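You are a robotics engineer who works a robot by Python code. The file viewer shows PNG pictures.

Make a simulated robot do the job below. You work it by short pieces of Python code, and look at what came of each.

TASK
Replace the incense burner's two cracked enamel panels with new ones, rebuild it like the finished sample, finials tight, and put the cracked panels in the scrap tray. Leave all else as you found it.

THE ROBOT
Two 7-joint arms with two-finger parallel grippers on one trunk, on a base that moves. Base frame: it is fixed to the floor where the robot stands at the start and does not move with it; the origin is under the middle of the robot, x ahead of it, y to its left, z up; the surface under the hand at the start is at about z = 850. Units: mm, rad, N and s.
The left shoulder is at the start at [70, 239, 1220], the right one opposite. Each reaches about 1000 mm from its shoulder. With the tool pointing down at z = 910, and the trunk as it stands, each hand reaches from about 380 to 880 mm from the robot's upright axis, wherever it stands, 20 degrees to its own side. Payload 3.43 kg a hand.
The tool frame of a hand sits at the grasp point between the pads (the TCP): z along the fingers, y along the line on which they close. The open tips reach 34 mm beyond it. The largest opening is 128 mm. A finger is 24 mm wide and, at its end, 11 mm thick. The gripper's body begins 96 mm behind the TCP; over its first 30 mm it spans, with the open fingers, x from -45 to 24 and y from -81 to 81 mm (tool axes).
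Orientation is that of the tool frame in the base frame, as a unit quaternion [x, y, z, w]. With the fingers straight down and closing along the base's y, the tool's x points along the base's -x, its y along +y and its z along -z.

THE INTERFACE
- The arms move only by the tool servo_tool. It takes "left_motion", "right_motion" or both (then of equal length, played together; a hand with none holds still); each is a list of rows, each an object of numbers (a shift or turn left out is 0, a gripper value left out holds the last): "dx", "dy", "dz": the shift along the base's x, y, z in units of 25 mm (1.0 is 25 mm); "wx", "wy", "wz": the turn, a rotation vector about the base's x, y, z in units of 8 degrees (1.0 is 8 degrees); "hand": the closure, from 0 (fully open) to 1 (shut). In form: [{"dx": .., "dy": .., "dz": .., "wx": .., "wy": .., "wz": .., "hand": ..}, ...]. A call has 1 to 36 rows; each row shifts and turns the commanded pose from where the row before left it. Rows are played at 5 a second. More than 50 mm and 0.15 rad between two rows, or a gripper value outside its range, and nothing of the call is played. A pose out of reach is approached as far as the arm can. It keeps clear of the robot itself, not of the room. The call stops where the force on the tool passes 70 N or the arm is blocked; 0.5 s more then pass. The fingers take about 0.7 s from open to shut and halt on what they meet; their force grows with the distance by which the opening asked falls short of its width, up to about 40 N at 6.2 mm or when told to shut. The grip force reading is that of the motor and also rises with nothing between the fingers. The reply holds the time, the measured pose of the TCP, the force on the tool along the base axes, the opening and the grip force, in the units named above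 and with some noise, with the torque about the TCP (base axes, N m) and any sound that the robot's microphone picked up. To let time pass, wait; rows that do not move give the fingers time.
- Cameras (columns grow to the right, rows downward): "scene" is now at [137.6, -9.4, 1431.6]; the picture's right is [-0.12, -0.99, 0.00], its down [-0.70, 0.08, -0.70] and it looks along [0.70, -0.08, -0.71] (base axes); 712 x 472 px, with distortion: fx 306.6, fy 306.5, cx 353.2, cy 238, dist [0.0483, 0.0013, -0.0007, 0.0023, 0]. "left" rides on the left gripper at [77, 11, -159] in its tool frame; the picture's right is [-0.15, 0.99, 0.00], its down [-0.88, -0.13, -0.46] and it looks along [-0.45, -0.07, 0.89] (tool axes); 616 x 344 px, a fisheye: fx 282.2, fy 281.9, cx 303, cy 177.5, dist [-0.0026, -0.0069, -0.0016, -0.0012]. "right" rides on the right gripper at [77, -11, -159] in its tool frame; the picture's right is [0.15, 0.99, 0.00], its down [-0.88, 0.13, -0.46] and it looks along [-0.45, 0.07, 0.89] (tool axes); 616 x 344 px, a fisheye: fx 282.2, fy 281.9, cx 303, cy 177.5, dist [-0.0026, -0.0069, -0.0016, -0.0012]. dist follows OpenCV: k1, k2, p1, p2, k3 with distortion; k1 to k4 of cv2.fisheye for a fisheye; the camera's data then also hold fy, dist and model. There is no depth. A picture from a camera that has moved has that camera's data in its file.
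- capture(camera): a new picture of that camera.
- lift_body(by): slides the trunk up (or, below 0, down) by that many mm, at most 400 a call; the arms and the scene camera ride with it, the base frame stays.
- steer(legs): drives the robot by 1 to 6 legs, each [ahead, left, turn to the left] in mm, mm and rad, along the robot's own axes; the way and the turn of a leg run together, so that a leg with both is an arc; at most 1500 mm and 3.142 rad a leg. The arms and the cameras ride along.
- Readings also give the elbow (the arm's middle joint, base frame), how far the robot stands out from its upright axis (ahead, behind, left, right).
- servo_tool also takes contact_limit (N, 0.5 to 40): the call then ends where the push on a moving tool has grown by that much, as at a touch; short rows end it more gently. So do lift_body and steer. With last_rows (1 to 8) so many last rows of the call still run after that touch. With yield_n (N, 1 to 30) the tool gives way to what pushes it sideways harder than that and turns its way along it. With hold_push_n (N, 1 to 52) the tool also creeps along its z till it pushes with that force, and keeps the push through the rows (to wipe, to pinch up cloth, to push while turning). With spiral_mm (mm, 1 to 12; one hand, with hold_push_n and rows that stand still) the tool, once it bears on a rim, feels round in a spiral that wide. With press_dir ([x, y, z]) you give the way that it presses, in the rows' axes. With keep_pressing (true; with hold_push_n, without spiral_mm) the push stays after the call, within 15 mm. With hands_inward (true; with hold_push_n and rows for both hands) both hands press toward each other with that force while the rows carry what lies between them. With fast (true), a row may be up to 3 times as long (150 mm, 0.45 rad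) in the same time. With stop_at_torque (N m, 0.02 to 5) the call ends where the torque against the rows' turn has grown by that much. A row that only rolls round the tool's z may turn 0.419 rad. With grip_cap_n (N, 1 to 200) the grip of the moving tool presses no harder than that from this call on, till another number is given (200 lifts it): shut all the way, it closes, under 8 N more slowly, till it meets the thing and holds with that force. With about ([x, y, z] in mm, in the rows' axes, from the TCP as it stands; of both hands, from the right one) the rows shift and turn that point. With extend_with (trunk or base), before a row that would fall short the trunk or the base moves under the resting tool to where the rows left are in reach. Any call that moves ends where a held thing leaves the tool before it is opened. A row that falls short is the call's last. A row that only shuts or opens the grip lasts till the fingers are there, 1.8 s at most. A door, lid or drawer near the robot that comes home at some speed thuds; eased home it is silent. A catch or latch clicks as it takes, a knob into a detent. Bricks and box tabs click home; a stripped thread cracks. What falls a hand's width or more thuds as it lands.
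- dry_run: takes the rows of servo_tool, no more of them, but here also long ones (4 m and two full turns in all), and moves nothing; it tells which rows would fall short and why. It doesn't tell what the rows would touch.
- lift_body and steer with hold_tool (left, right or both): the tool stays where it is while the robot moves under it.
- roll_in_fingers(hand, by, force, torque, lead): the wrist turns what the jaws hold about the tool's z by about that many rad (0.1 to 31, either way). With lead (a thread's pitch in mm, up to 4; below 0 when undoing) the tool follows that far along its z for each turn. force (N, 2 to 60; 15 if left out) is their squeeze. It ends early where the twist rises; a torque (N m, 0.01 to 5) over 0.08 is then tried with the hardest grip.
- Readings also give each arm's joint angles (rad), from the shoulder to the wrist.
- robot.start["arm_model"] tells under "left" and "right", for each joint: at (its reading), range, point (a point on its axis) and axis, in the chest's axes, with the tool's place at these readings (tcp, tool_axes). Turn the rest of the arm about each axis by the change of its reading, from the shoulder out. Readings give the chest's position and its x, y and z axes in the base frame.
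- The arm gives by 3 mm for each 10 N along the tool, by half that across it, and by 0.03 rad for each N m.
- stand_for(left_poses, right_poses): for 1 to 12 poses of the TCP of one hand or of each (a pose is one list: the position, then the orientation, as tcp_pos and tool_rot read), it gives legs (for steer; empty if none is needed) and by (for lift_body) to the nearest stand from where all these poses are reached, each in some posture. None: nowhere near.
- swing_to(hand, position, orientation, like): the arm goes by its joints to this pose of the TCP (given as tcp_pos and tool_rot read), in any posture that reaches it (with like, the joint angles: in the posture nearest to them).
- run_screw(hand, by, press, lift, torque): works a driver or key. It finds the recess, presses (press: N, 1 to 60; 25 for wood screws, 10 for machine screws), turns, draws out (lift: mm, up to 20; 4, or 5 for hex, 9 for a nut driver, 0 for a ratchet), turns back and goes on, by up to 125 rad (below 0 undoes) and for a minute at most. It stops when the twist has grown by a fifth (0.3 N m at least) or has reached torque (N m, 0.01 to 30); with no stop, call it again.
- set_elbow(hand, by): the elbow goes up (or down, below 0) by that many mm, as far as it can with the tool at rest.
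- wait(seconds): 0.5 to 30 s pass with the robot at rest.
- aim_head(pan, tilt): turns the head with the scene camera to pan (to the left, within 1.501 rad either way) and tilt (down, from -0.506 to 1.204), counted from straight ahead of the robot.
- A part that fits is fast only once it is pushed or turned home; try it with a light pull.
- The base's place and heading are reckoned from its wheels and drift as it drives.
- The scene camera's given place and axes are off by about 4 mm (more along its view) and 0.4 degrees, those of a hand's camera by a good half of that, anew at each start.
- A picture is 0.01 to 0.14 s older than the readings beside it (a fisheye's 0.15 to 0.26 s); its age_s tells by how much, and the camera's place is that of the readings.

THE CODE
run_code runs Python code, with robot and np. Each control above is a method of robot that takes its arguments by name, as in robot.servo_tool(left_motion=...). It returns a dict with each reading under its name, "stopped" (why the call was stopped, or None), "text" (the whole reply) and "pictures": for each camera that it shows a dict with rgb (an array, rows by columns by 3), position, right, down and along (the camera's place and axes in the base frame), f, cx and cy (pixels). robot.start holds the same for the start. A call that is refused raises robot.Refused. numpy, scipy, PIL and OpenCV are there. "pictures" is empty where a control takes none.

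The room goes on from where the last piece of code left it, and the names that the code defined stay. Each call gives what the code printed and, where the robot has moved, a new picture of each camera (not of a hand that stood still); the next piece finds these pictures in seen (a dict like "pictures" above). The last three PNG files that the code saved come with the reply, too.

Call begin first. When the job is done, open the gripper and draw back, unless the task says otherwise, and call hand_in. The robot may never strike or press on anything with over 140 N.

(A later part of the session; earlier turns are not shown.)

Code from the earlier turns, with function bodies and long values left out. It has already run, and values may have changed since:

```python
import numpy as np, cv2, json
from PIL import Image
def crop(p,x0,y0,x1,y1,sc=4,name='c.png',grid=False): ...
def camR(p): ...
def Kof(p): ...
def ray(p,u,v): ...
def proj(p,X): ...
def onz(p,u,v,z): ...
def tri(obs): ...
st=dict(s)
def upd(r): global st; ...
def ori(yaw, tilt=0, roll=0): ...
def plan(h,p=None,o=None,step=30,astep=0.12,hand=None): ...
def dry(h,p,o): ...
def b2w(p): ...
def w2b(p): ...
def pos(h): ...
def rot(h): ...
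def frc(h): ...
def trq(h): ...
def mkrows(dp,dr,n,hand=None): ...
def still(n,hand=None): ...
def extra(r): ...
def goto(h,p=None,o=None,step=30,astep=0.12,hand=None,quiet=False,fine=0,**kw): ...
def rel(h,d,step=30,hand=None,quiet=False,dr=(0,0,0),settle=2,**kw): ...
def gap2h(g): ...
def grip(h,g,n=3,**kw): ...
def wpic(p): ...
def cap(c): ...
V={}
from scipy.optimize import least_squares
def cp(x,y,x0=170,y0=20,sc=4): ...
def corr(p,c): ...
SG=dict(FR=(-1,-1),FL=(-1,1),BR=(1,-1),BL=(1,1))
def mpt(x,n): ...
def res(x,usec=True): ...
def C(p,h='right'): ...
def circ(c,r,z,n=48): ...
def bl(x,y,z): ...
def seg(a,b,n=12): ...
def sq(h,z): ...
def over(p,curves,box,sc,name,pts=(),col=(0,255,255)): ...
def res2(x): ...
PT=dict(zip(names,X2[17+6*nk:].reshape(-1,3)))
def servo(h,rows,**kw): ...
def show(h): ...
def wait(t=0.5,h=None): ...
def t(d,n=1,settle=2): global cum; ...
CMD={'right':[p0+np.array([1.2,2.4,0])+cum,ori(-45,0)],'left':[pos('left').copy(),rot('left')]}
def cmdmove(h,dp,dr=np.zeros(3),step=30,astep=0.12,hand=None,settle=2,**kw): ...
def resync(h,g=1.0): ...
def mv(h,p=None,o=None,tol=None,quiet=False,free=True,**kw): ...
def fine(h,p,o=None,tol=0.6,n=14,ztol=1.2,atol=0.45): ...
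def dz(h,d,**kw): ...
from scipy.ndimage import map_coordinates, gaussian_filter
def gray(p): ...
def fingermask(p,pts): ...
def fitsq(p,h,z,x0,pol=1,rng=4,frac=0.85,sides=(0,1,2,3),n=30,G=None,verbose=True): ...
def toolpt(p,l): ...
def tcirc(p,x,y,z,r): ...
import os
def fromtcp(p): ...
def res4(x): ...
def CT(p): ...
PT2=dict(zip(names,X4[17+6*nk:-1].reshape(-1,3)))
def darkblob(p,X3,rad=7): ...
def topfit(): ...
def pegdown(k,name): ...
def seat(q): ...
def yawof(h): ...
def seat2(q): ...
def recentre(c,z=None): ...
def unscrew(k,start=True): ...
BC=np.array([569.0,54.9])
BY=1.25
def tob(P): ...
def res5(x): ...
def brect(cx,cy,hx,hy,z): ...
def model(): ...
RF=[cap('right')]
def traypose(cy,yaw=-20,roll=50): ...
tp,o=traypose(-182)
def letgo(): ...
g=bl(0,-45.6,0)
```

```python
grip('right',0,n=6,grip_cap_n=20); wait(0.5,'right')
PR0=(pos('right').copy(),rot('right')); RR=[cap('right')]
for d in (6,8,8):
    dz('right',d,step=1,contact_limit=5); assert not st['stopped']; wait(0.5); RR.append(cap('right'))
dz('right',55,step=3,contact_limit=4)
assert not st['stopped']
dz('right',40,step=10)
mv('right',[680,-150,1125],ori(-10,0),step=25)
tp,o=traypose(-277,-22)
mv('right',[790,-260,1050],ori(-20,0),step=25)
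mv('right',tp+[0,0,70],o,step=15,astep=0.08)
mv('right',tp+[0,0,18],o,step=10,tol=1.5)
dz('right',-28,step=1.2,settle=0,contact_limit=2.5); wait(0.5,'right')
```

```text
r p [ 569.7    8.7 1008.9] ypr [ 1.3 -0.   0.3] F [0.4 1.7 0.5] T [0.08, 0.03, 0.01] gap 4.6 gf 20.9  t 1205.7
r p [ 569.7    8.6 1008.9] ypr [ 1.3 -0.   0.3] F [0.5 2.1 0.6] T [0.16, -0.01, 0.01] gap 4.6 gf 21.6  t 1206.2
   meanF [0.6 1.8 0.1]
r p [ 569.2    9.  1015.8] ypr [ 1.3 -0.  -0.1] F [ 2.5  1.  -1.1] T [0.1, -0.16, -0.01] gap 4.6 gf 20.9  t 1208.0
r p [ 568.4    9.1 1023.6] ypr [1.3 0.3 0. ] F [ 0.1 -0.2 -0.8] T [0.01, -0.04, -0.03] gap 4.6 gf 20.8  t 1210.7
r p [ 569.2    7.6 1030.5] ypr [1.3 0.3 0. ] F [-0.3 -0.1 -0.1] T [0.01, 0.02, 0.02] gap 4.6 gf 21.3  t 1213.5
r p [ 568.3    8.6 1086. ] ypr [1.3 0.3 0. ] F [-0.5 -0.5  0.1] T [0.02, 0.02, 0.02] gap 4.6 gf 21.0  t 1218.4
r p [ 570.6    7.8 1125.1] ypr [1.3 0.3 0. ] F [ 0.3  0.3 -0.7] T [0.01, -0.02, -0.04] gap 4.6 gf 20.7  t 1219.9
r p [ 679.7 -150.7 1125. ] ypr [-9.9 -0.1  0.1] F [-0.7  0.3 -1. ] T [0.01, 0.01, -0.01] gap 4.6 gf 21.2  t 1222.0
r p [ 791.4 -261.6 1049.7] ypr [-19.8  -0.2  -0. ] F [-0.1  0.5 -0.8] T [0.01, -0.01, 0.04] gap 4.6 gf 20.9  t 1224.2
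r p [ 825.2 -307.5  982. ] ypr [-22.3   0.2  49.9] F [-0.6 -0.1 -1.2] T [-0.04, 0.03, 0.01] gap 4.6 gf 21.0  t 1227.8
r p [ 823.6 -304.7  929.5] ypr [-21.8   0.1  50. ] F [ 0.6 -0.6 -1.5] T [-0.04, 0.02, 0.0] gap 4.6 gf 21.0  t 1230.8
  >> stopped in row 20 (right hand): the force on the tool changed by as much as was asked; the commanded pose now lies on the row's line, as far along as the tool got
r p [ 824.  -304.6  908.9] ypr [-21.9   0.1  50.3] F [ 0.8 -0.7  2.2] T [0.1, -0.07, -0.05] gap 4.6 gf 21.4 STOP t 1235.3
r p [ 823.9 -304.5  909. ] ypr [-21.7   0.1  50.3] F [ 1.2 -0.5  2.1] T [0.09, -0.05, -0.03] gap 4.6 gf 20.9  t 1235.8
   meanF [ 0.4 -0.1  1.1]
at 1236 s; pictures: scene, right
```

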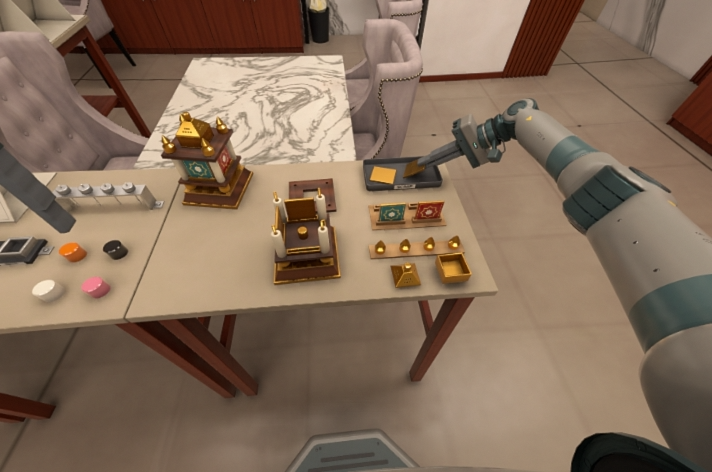

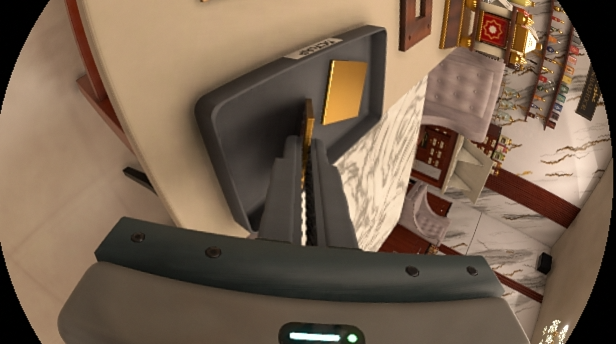

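```python
letgo()
mv('right',[780,-220,1030],ori(-20,0),step=20,hand=0); wait(); V['tr3']=cap('right')
crop(V['tr3'],180,20,440,240,4,'a.png')
def panelmodel(a,b,z=923.2):
    a=np.r_[a[:2],z]; b=np.r_[b[:2],z]; d=(b-a)/np.linalg.norm(b-a); n=np.array([-d[1],d[0],0])*2.3
    return np.vstack([seg(a+n,b+n),seg(b+n,b-n),seg(b-n,a-n),seg(a-n,a+n)])
Gl=(PT['Gl']+PT2['Gl'])/2; Gr=(PT['Gr']+PT2['Gr'])/2; Rl=(PT['Rl']+PT2['Rl'])/2; Rr_=(PT['Rr']+PT2['Rr'])/2
RY=np.degrees(np.arctan2(-(Gl-Rr_)[0],(Gl-Rr_)[1])); print(RY)
g=(Gl+Gr)/2
mv('right',[g[0],g[1],1020],ori(RY-90,0),hand=gap2h(24))
mv('right',[g[0],g[1],970],ori(RY-90,0),step=10,tol=0.8)
wait(); V['n1']=cap('right'); over(CT(V['n1']),[panelmodel(Gl,Gr),panelmodel(Rl,Rr_)],(240,70,380,230),7,'b.png')
```

```text
r p [ 823.8 -305.   908.6] ypr [-21.8   0.1  50.1] F [ 0.1 -1.2 -0.1] T [0.01, 0.0, 0.03] gap 34.3 gf 0.1  t 1237.0
r p [ 817.1 -323.9  911.4] ypr [-21.7   0.3  50.1] F [ 0.4 -0.4  0.7] T [-0.04, 0.01, 0.0] gap 34.6 gf 0.0  t 1239.2
r p [ 807.  -344.   972.4] ypr [-21.7   0.3  50.1] F [-0.6  0.8 -0.3] T [0.02, 0.01, 0.0] gap 34.6 gf 0.1  t 1241.3
r p [ 780.7 -219.3 1028.6] ypr [-20.1   0.    0. ] F [-0.6  0.6 -0.2] T [-0.02, 0.02, -0.06] gap 127.8 gf 0.0  t 1244.3
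-1.1009627972167357
r p [ 647.5 -164.7 1020.1] ypr [-91.   -0.1   0.1] F [-0.6 -0.2 -0.1] T [-0.04, -0.01, -0.03] gap 48.6 gf 0.1  t 1248.1
r p [ 647.1 -164.2  969.6] ypr [-91.3  -0.1  -0. ] F [-0.3 -0.6  0.5] T [0.01, 0.04, -0.05] gap 23.7 gf 0.1  t 1252.8
at 1253 s; pictures: scene, right, a.png, b.png
```

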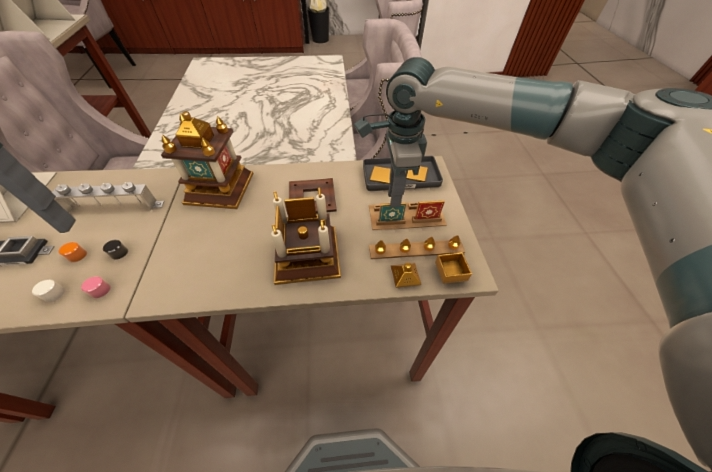

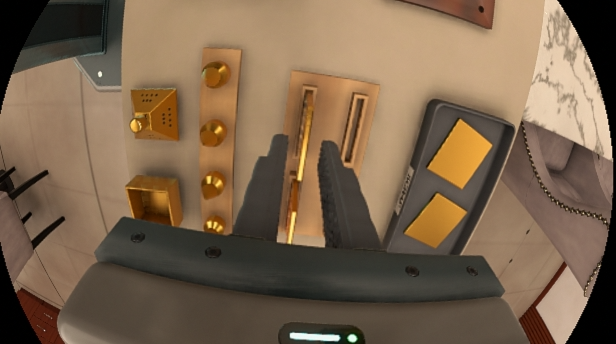

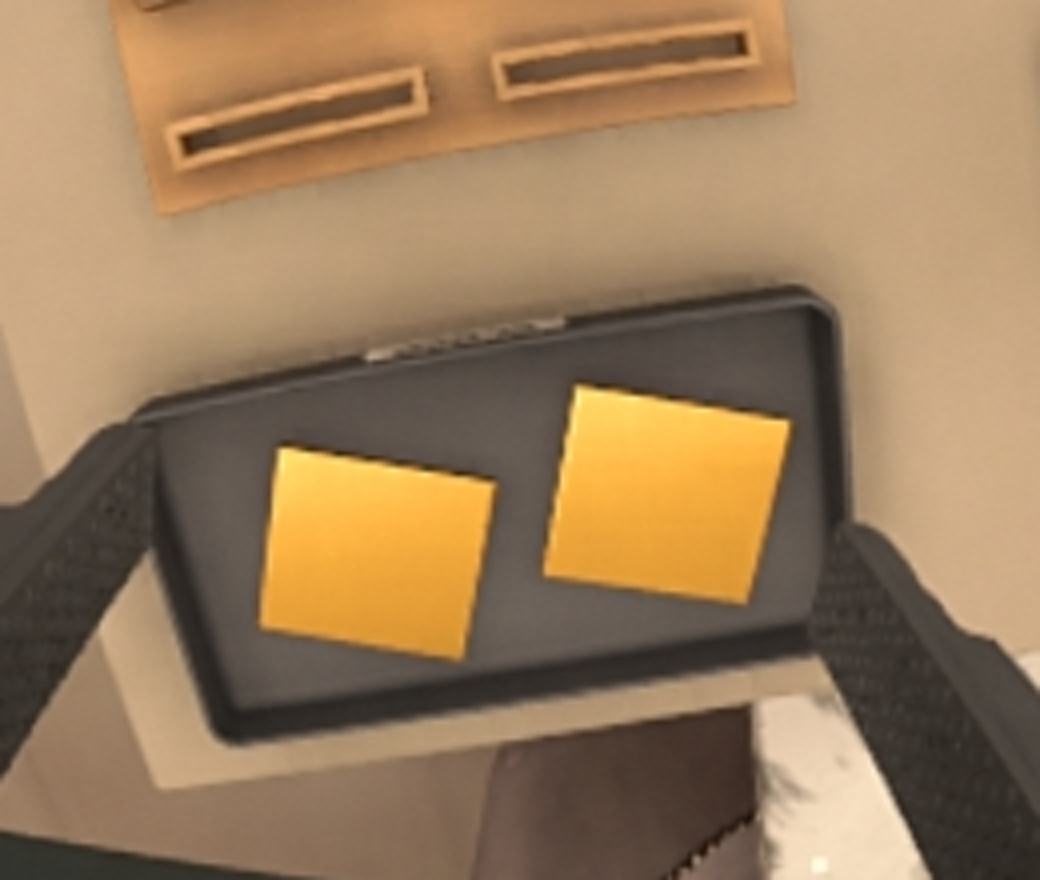

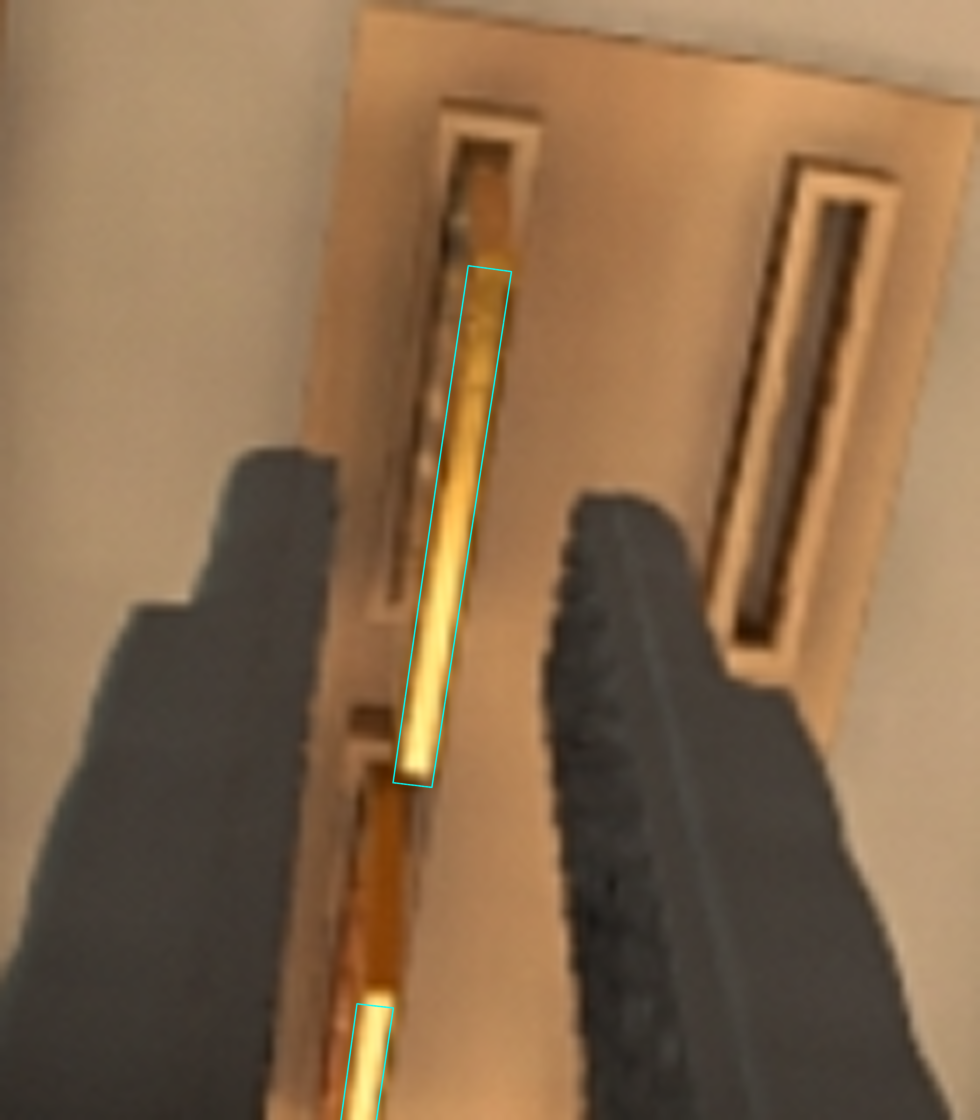

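```python
mv('right',[g[0],g[1]+1.2,939.3],ori(RY-90,0),step=5,tol=0.6,contact_limit=4)
grip('right',0,n=6,grip_cap_n=25); wait(0.5,'right'); NG0=pos('right').copy()
dz('right',18,step=1,contact_limit=5); assert not st['stopped']
dz('right',170,step=15)
g=bl(-45.6,0,0)
mv('right',[g[0],g[1]-60,1127],ori(BY-90,0),step=20)
wait(); V['n2']=cap('right')
def tpanel(p,dx=0,ztop=16.3):
    c=np.array([[-31.2,-2.2,ztop],[31.2,-2.2,ztop],[31.2,2.2,ztop],[-31.2,2.2,ztop],[-31.2,-2.2,ztop]])+[dx,0,0]
    e=np.array([[31.2,-2.2,ztop],[31.2,-2.2,ztop+69.5],[31.2,2.2,ztop+69.5],[31.2,2.2,ztop]])+[dx,0,0]
    return [toolpt(p,np.vstack([seg(c[i],c[i+1]) for i in range(4)])),toolpt(p,np.vstack([seg(e[i],e[i+1]) for i in range(3)]))]
ims=[]
for k in ('tr1','n2'):
    p=CT(V[k]); over(p,tpanel(p),(285,85,335,160),12,'t.png'); ims.append(np.array(Image.open('t.png')))
Image.fromarray(np.hstack(ims)).save('a.png'); os.remove('t.png')
crop(cap('scene'),250,130,400,290,6,'b.png')
```

```text
r p [ 647.9 -163.2  940.3] ypr [-91.1  -0.3   0. ] F [-0.5  0.5 -0.4] T [0.01, 0.01, 0.01] gap 23.7 gf 0.2  t 1262.3
r p [ 648.1 -163.2  940.6] ypr [-91.3  -0.1   0.1] F [ 1.   0.  -0.8] T [0.01, 0.02, 0.02] gap 4.3 gf 24.5  t 1264.5
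r p [ 648.1 -163.2  940.6] ypr [-91.2  -0.2  -0.1] F [ 0.  -0.7 -0.2] T [0.01, -0.01, 0.0] gap 4.3 gf 24.3  t 1265.0
   meanF [ 0.4 -0.1 -0.2]
r p [ 647.6 -163.2  957.2] ypr [-91.2  -0.2  -0.1] F [ 0.1  0.8 -0.6] T [0.0, 0.0, 0.01] gap 4.3 gf 24.2  t 1269.2
r p [ 648.3 -163.8 1127.3] ypr [-91.2  -0.2  -0.1] F [-0.1 -0.6 -1. ] T [-0.04, -0.0, -0.02] gap 4.3 gf 24.9  t 1272.2
r p [ 523.8   -5.8 1128.6] ypr [-88.8  -0.1  -0.2] F [-0.8 -0.7 -1.2] T [0.0, 0.0, -0.03] gap 4.3 gf 24.8  t 1275.0
at 1276 s; pictures: scene, right, a.png, b.png
```

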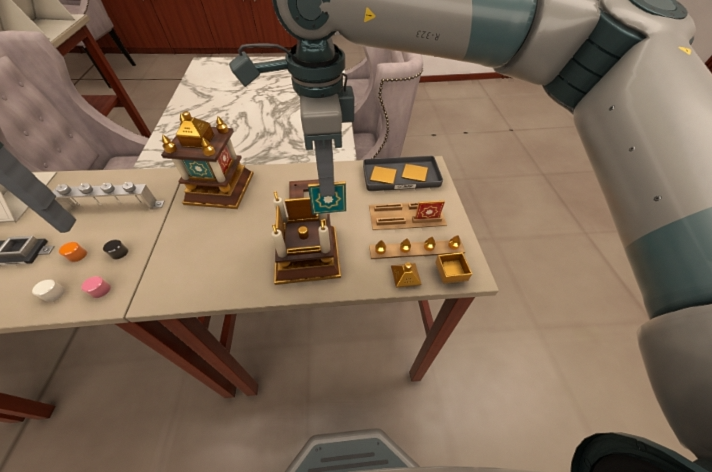

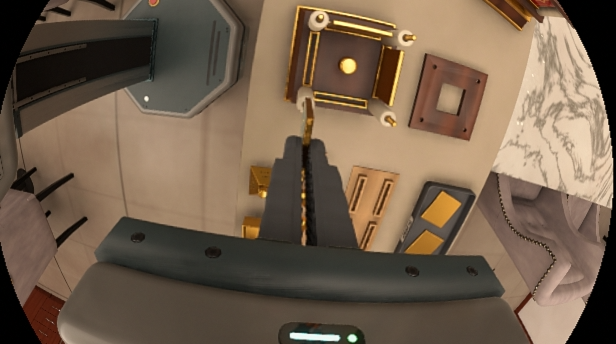

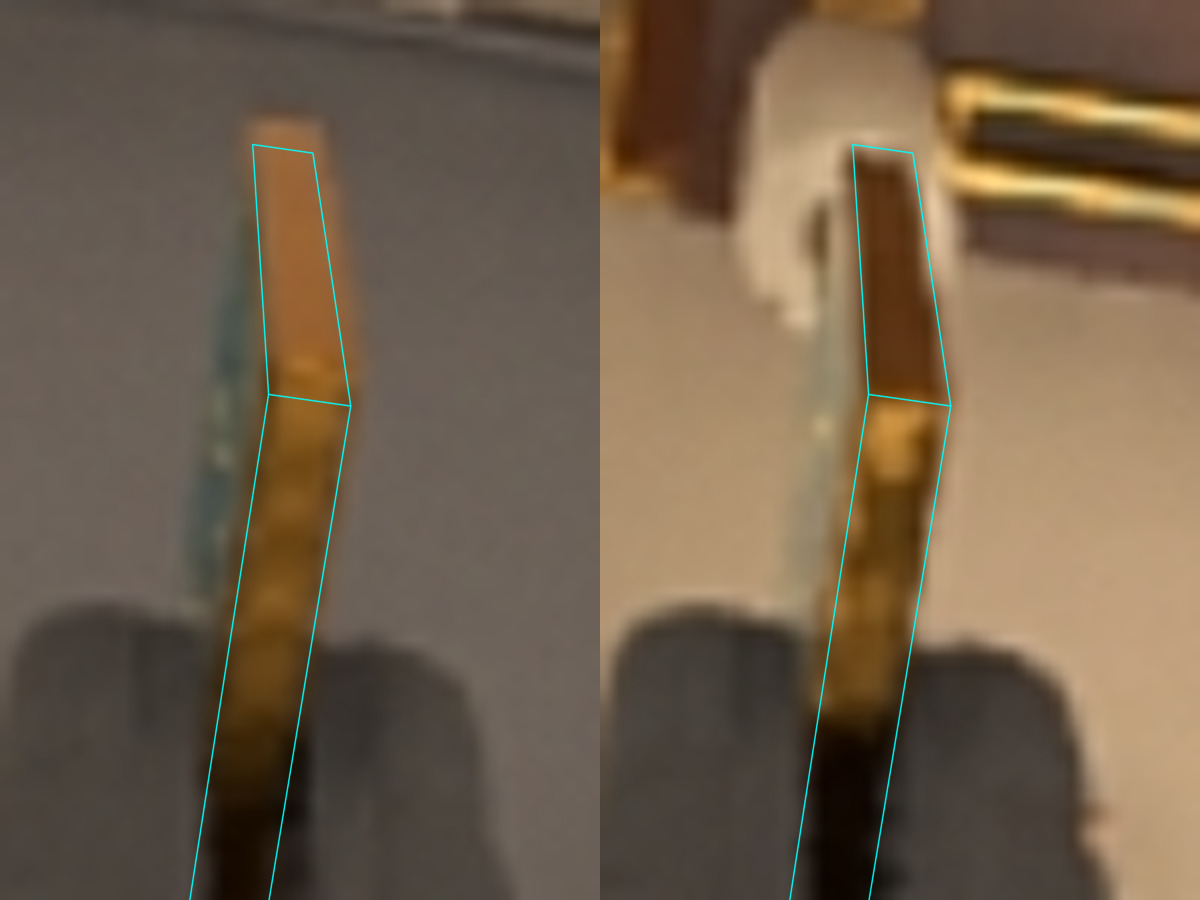

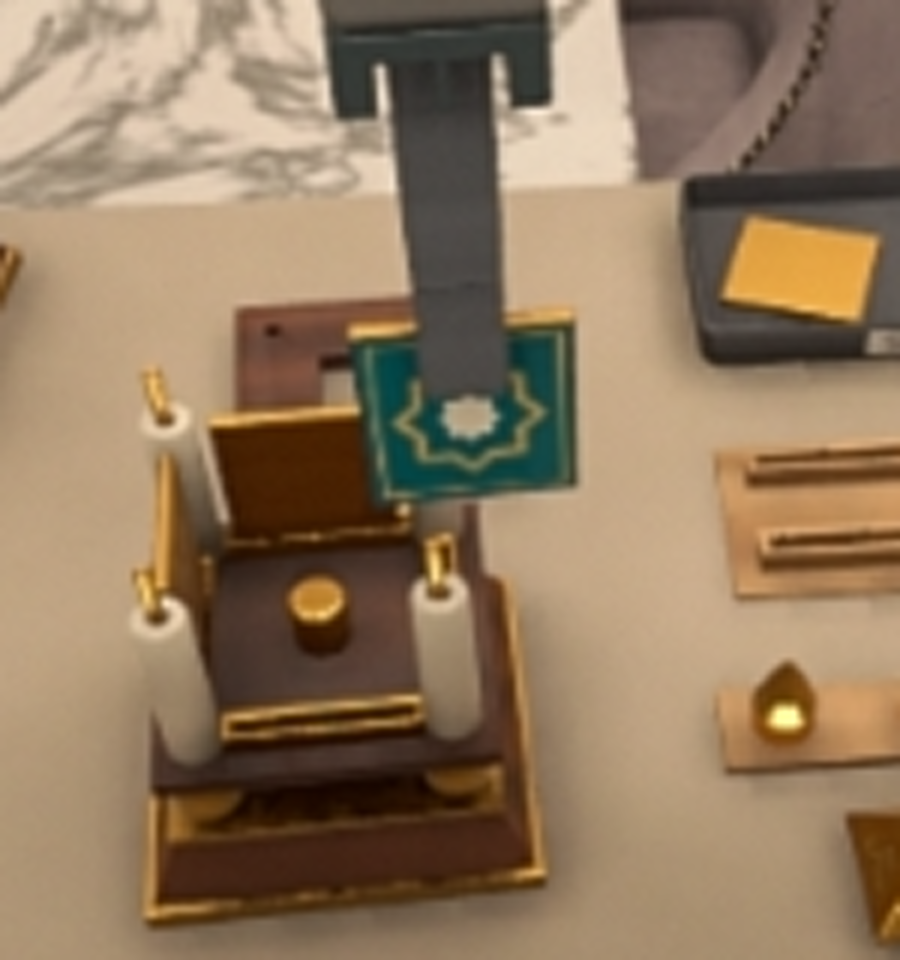

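```python
def model2():
    cur=[brect(45.6,0,2.3,31.2,992.7),brect(0,45.6,31.2,2.3,992.7)]
    cur+=[circ(bl(45.6*a,45.6*b,0),2.5,1017.3) for a,b in SG.values()]
    cur+=[brect(-45.6,0,4.9,33.8,934),brect(0,-45.6,33.8,4.9,934)]
    return cur
g=bl(-45.6,0.4,0)
mv('right',[g[0],g[1],1127],ori(BY-90,0),step=15,tol=0.8)
mv('right',[g[0],g[1],1027],ori(BY-90,0),step=4,tol=0.5,contact_limit=3)
wait(); V['n3']=cap('right'); p=CT(V['n3']); over(p,model2()+tpanel(p,-0.4,17.5),(270,60,450,240),6,'a.png')
crop(cap('scene'),260,190,360,290,9,'b.png')
```

```text
r p [ 523.9   54.  1127.8] ypr [-88.8  -0.1  -0.2] F [ 0.1 -1.1 -0.5] T [0.03, 0.04, 0.02] gap 4.3 gf 24.7  t 1278.0
r p [ 523.9   54.2 1027. ] ypr [-88.8  -0.1  -0.2] F [ 0.6 -0.1 -1. ] T [-0.02, 0.02, 0.0] gap 4.3 gf 24.7  t 1284.3
at 1285 s; pictures: scene, right, a.png, b.png
```

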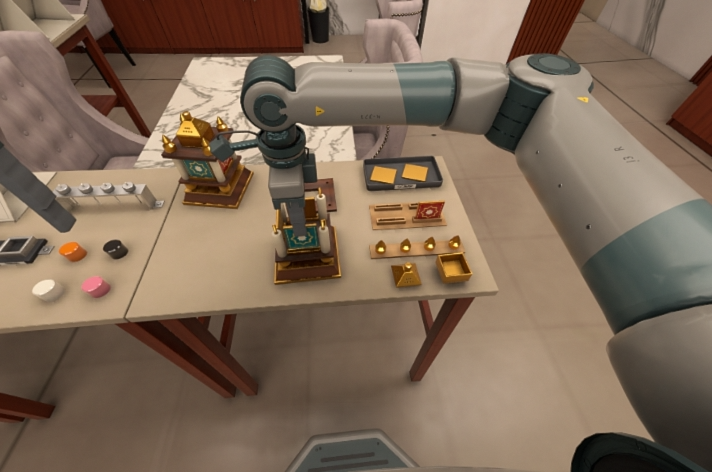

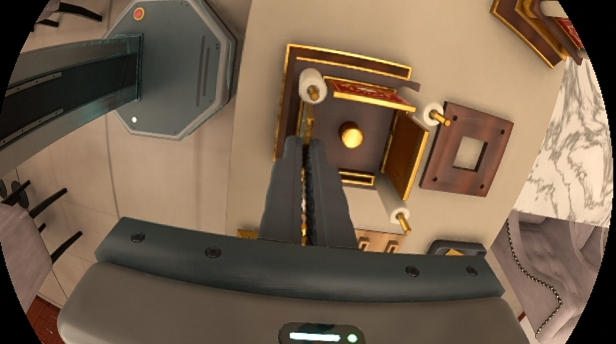

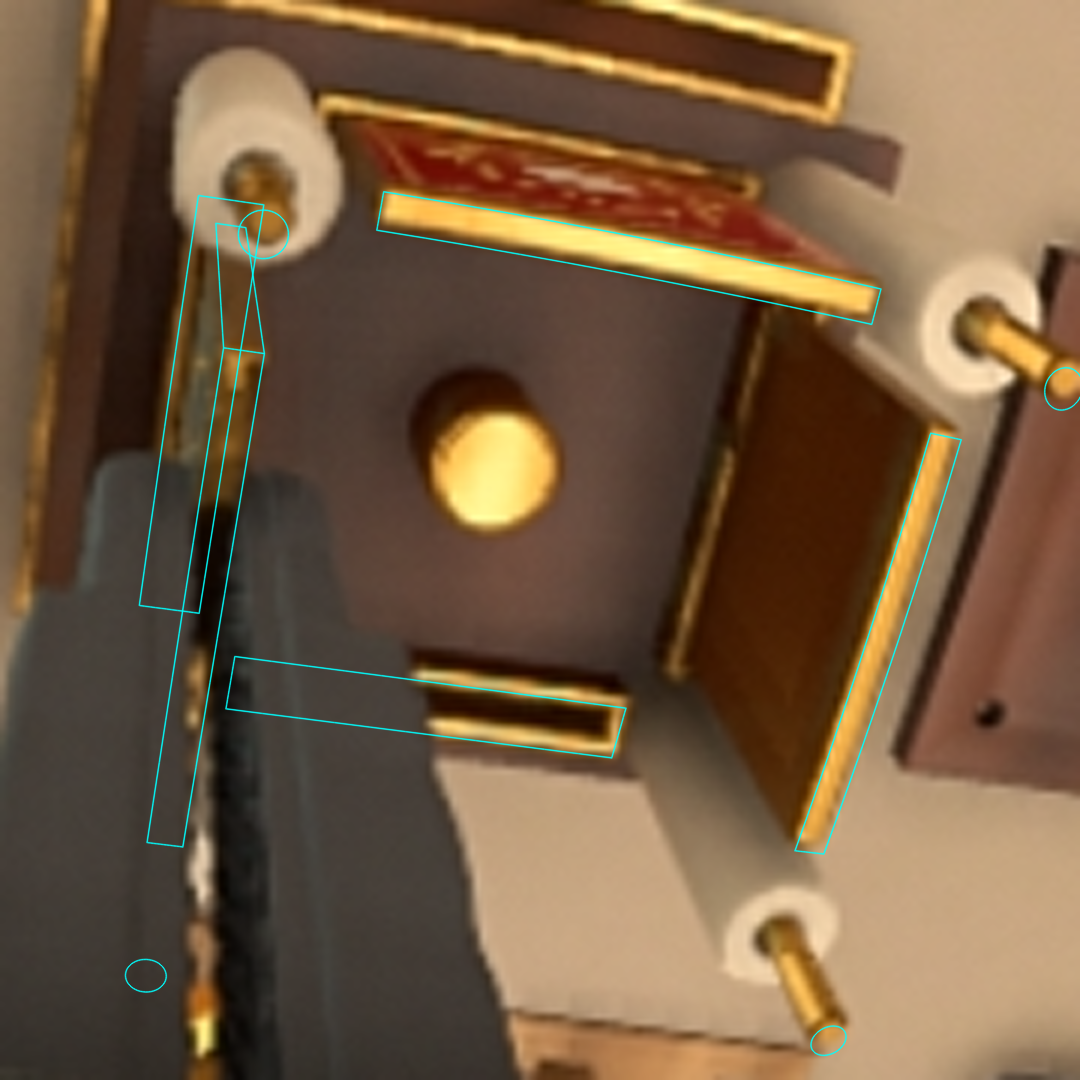

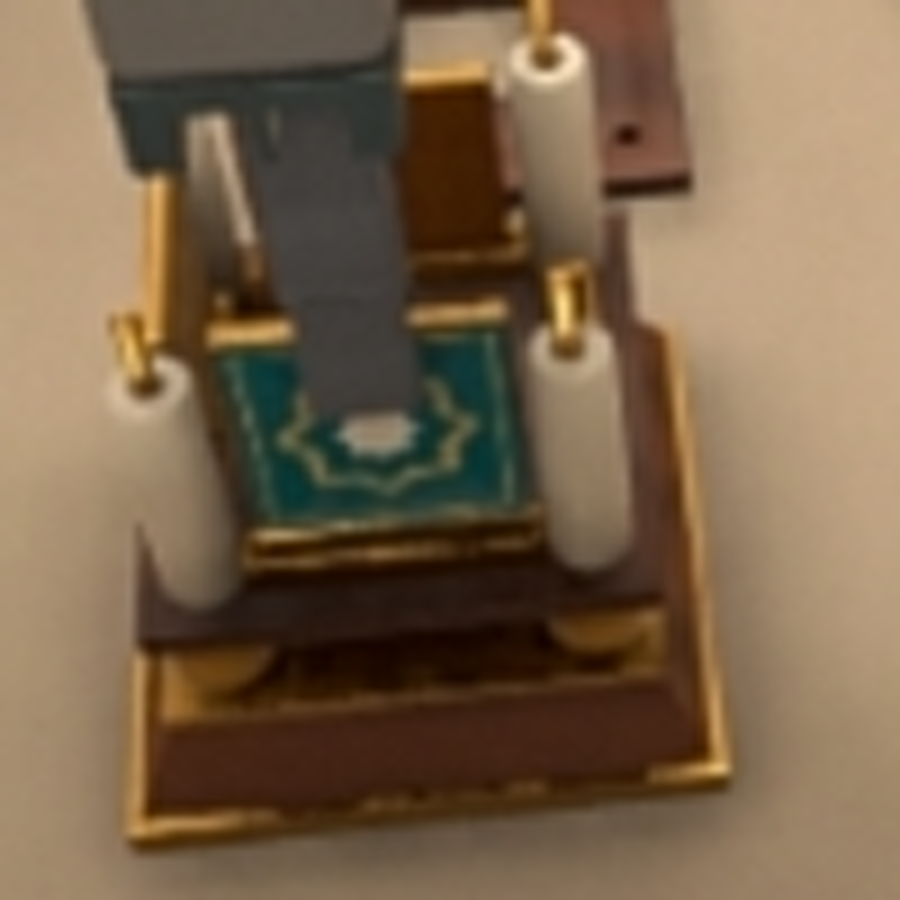

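```python
mv('right',[g[0]+0.2,g[1]+0.8,1025],ori(BY-90,0),step=2,tol=0.5)
dz('right',1004-CMD['right'][0][2],step=0.8,settle=0,contact_limit=3); wait(0.5,'right')
V['n4']=cap('right'); p=CT(V['n4']); over(p,model2()+tpanel(p,-0.4,17.5),(270,60,450,240),6,'a.png')
crop(cap('scene'),260,190,360,290,9,'b.png')
```

```text
r p [ 523.9   55.4 1024.6] ypr [-88.8   0.1   0.2] F [-0.1  0.2 -0.8] T [0.02, 0.01, 0.01] gap 4.3 gf 24.2  t 1290.7
  >> stopped in row 8 (right hand): the force on the tool changed by as much as was asked; the commanded pose now lies on the row's line, as far along as the tool got
r p [ 524.2   55.2 1020.7] ypr [-88.8  -0.1   0.2] F [ 0.1 -0.4  0.3] T [-0.04, 0.01, 0.0] gap 4.3 gf 24.6 STOP t 1292.9
r p [ 524.1   55.2 1020.7] ypr [-88.8  -0.1   0.2] F [-0.7 -0.4 -0.2] T [-0.05, -0.02, 0.03] gap 4.3 gf 25.0  t 1293.4
   meanF [ 0.2 -0.4 -0.1]
at 1293 s; pictures: scene, right, a.png, b.png
```

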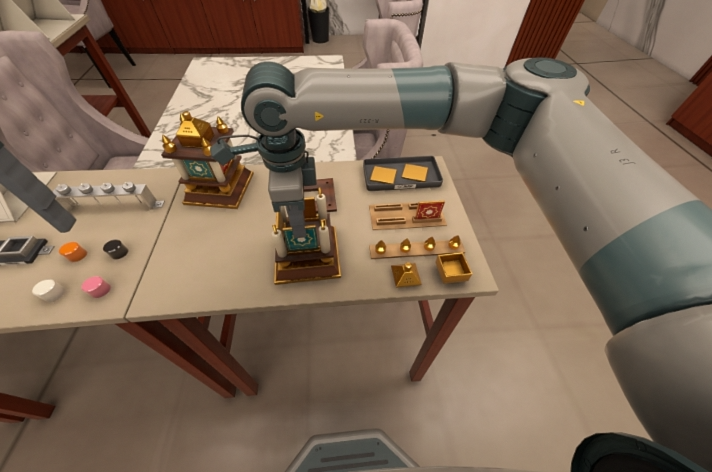

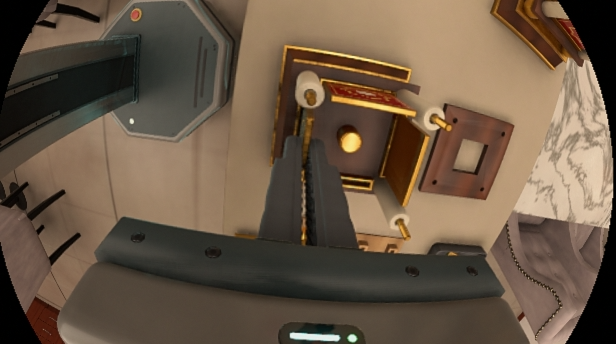

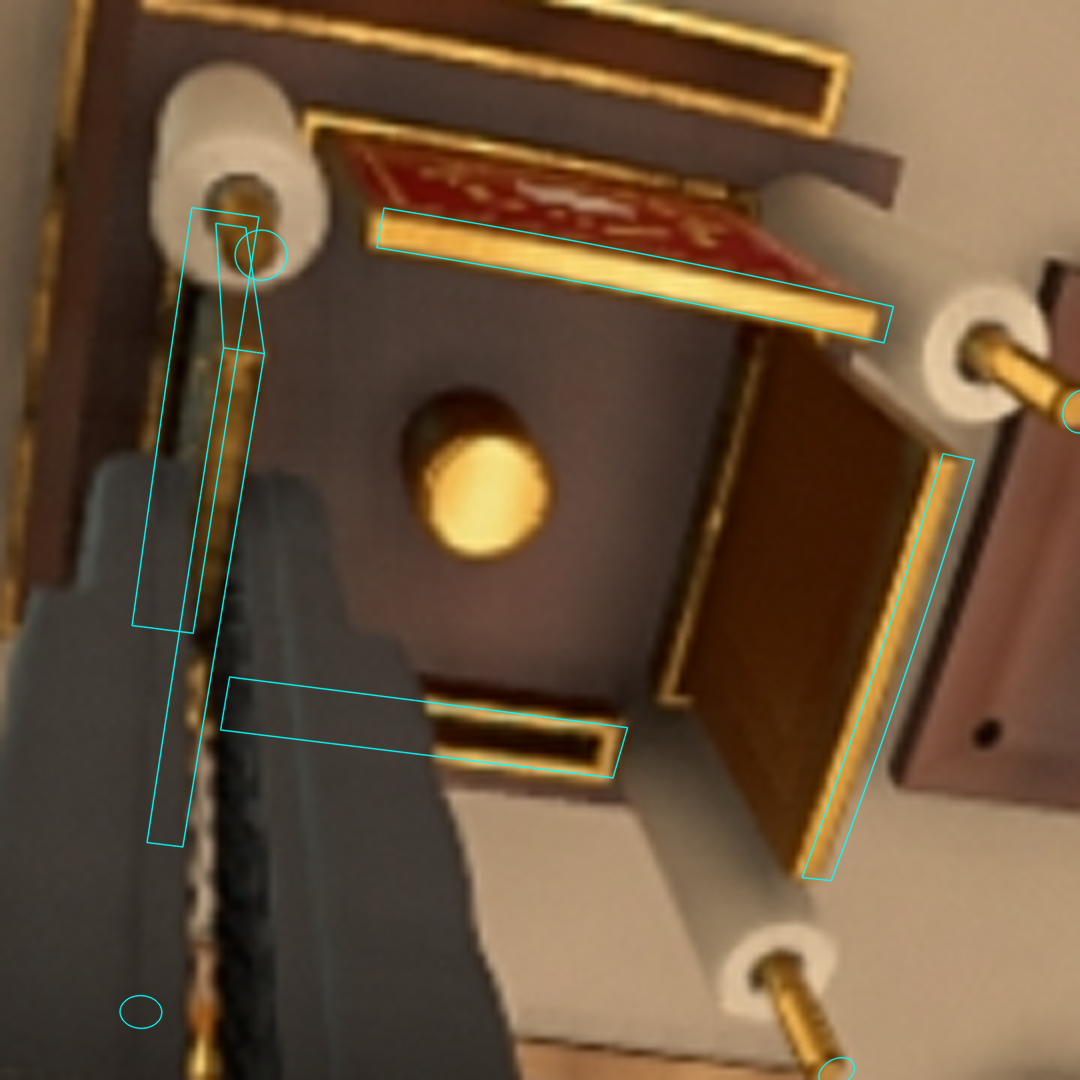

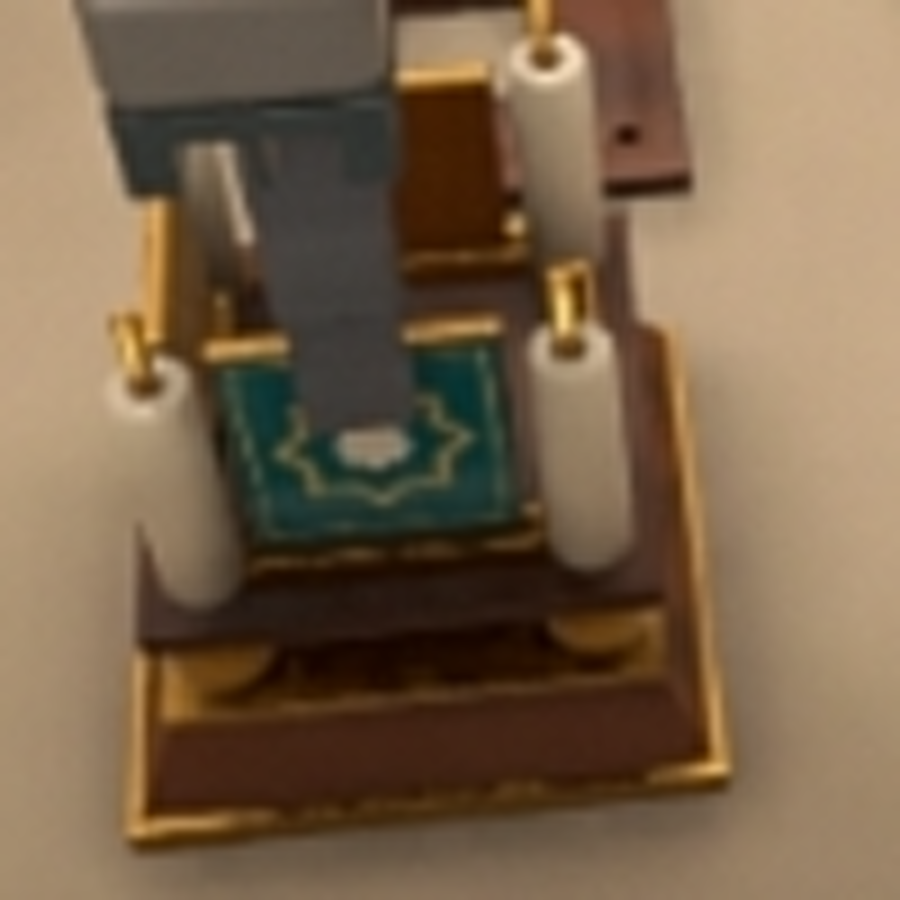

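```python
def occl(p,q,gap):
    # crude mask of fingers/gripper body in right-camera pixels
    m=np.zeros(p['rgb'].shape[:2],np.uint8)
    for s_ in (-1,1):
        pts=[[x,s_*(gap/2+t),z] for x in(-13,13) for t,z in((-1,35),(12,35),(17,8),(24,-60),(-1,-60))]
        cv2.fillConvexPoly(m,cv2.convexHull(np.round(proj(p,toolpt(p,pts))).astype(np.int32)),1)
    m=cv2.dilate(m,np.ones((7,7),np.uint8))
    u=np.clip(np.round(q[:,0]).astype(int),0,615); v=np.clip(np.round(q[:,1]).astype(int),0,343)
    return (m[v,u]==0)&fingermask(p,q)&(q[:,1]>4)
def ridgefit(p,segs,gap=5,rng=4,verbose=True,draw=None,yaw=True):
    G=gray(p); loc=[];tan=[];sid=[]
    for i,(a,b) in enumerate(segs):
        a=np.array(a,float);b=np.array(b,float); n=int(np.linalg.norm(b-a)/2.5)
        loc+=list(np.linspace(a,b,n)); tan+=[(b-a)/np.linalg.norm(b-a)]*n; sid+=[i]*n
    loc=np.array(loc);tan=np.array(tan);sid=np.array(sid)
    def W(x,l):
        a=np.radians(x[2]); M=np.array([[np.cos(a),-np.sin(a)],[np.sin(a),np.cos(a)]])
        return np.c_[l[:,:2]@M.T+x[:2],l[:,2]]
    x=np.array([*BC,BY])
    for rg in (rng,2.5,2):
        q=proj(p,W(x,loc)); tg=proj(p,W(x,loc+tan))-q; tg/=np.linalg.norm(tg,axis=1)[:,None]; nn=tg[:,::-1]*[1,-1]
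        ss=np.arange(-rg-3,rg+3.01,0.125); P=q[:,None]+nn[:,None]*ss[None,:,None]
        I=map_coordinates(G,[P[...,1],P[...,0]],order=3,mode='nearest')
        g=I[:,24:-24]-0.5*(I[:,:-48]+I[:,48:]); k=g.argmax(1); off=ss[24:-24][k]
        ok=(g.max(1)>15)&(k>0)&(k<g.shape[1]-1)&occl(p,q,gap); E=q+nn*off[:,None]
        f=least_squares(lambda y:np.r_[((proj(p,W(y,loc[ok]))-E[ok])*nn[ok]).sum(1),(y[2]-BY)*(0.3 if yaw else 100)],x,loss='cauchy',f_scale=0.4); x=f.x
    if verbose:
        r=f.fun[:-1]; print('ridge',np.round(x,2).tolist(),'n',ok.sum(),[(int((sid[ok]==i).sum()),round(float(np.median(r[sid[ok]==i])),1)) for i in range(len(segs)) if (sid[ok]==i).any()])
    return x
def rot90(s_,k):
    o=[]
    for P in s_:
        x,y,z=P
        for i in range(k): x,y=-y,x
        o.append((x,y,z))
    return o
BASE=[rot90([(-72.0,-65,860),(-72.0,65,860)],k) for k in range(4)]
PTOP={'F':[(-45.6,-27,992.7),(-45.6,27,992.7)]}
for k,n in ((1,'R'),(2,'B'),(3,'L')): PTOP[n]=rot90(PTOP['F'],k)
SIN={n:rot90([(-40.7,-28,934),(-40.7,28,934)],k) for k,n in enumerate('FRBL')}
SOUT={n:rot90([(-50.5,-28,934),(-50.5,28,934)],k) for k,n in enumerate('FRBL')}
segsF=[BASE[0],BASE[3],PTOP['L'],PTOP['B'],SIN['B'],SIN['R'],SOUT['L'],SOUT['F']]
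for k in ('h2','n3','n4'):
    p=CT(V[k]); x=ridgefit(p,segsF,gap=24 if k=='h2' else 5); print(k,p['tp'])
p=CT(RF[0]); ridgefit(p,segsF); print(p['tp'])
```

```text
ridge [568.01, 55.76, 1.21] n 166 [(15, -0.1), (52, -0.1), (21, 0.1), (21, 0.2), (15, -0.0), (20, 0.5), (22, 0.5)]
h2 [ 523.3   53.7 1008.8]
ridge [568.18, 55.79, 0.9] n 174 [(20, 0.1), (52, -0.5), (21, 0.3), (21, 0.6), (21, -0.1), (7, 0.1), (21, 0.8), (11, 0.9)]
n3 [ 523.8   54.3 1027. ]
ridge [566.99, 54.54, 0.98] n 170 [(21, -0.0), (52, -0.4), (21, 0.2), (21, 0.4), (22, -0.3), (5, -0.2), (20, 0.9), (8, 0.8)]
n4 [ 524.1   55.2 1020.7]
ridge [568.08, 55.85, 1.1] n 166 [(18, -0.1), (52, -0.3), (21, 0.1), (21, 0.2), (18, -0.1), (6, 0.3), (21, 0.5), (9, 0.6)]
[ 523.3   53.7 1009. ]
at 1293 s; pictures: none, as the robot has not moved
```

```python
def vservo(errf,tol=0.55,n=12,gain=0.7):
    for i in range(n):
        wait(0.5); p=CT(cap('right')); e=errf(p); print('  err',np.round(e,2),'tcp',p['tp'])
        if np.abs(e).max()<tol: return True
        cmdmove('right',np.r_[np.clip(gain*e,-3,3),0],contact_limit=4)
    return False
def errF(p):
    x=ridgefit(p,segsF,verbose=False); return x[:2]-p['tp'][:2]-[45.2,0.3]
dz('right',2.5,step=1.5)
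vservo(errF)
dz('right',1004-CMD['right'][0][2],step=0.8,settle=0,contact_limit=3); wait(0.5,'right')
print(errF(CT(cap('right'))))
```

```text
r p [ 523.6   55.9 1022.6] ypr [-88.9   0.1   0.2] F [ 0.4 -0.7 -0.9] T [0.04, -0.01, 0.0] gap 4.3 gf 24.8  t 1294.3
  err [-2.1 -1.1] tcp [ 525.    55.8 1023.1]
  err [-1.2  0.5] tcp [ 523.2   53.7 1023.1]
  err [ 0.2 -0.1] tcp [ 522.6   54.7 1024. ]
  >> stopped in row 20 (right hand): the force on the tool changed by as much as was asked; the commanded pose now lies on the row's line, as far along as the tool got
r p [ 520.8   54.1 1010.2] ypr [-88.8   0.1   0. ] F [ 0.6 -1.2  0.4] T [-0.05, 0.01, 0.0] gap 4.3 gf 24.8 STOP t 1301.9
r p [ 520.7   54.2 1010.2] ypr [-88.8  -0.1   0.2] F [0.6 0.4 0.2] T [-0.01, -0.0, 0.02] gap 4.3 gf 24.7  t 1302.5
   meanF [ 0.2 -0.1  0.2]
[ 0.2 -0.3]
at 1302 s; pictures: scene, right
```

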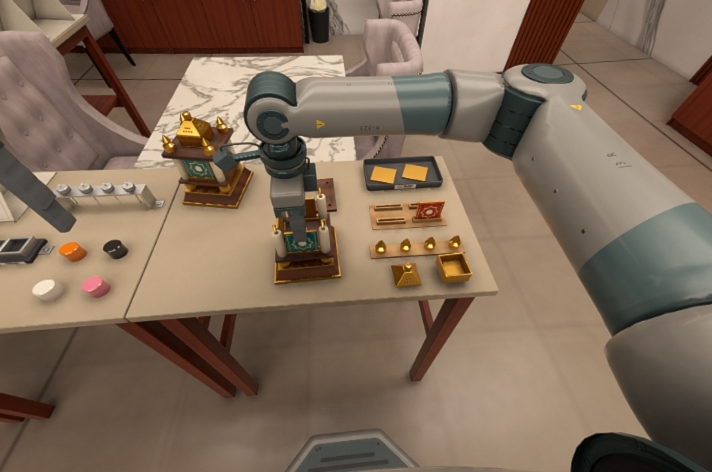

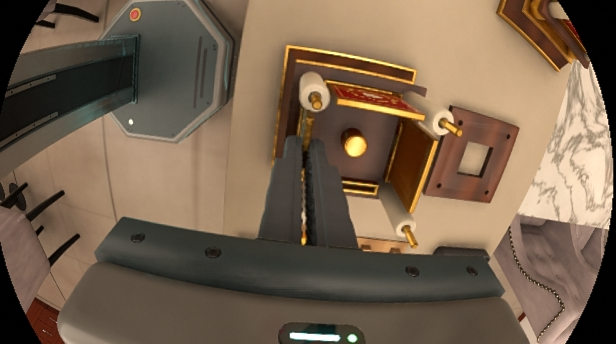

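```python
grip('right',24)
dz('right',30,step=5,contact_limit=4); wait(); V['n5']=cap('right')
over(CT(V['n5']),model(),(250,50,450,230),5,'a.png')
dz('right',45,step=15)
g=(Rl+Rr_)/2
mv('right',[g[0],g[1],1085],ori(RY-90,0))
mv('right',[g[0],g[1]+1,970],ori(RY-90,0),step=15,tol=0.8)
wait(); V['n6']=cap('right'); over(CT(V['n6']),[panelmodel(Rl,Rr_)],(240,70,380,230),7,'b.png')
```

```text
r p [ 520.7   54.3 1010.2] ypr [-88.8  -0.    0.1] F [ 0.2 -0.8  0.3] T [-0.02, 0.01, 0.0] gap 24.2 gf 0.1  t 1303.5
r p [ 520.9   53.1 1039.4] ypr [-88.8  -0.    0.1] F [-0.4  0.1 -0.7] T [0.01, -0.02, -0.04] gap 24.2 gf 0.0  t 1305.2
r p [ 520.3   57.1 1085.8] ypr [-88.8  -0.    0.1] F [-0.7 -0.6  0. ] T [0.0, -0.03, -0.01] gap 24.2 gf 0.0  t 1306.9
r p [ 645.4 -258.5 1086.6] ypr [-90.8   0.1   0.1] F [ 0.2 -0.8 -0.4] T [0.01, -0.01, 0.05] gap 24.2 gf 0.1  t 1309.9
r p [ 645.6 -258.7  970.3] ypr [-90.8  -0.   -0.3] F [ 0.2 -0.1 -0.4] T [-0.01, 0.04, 0.0] gap 24.2 gf 0.2  t 1315.2
at 1316 s; pictures: scene, right, a.png, b.png
```

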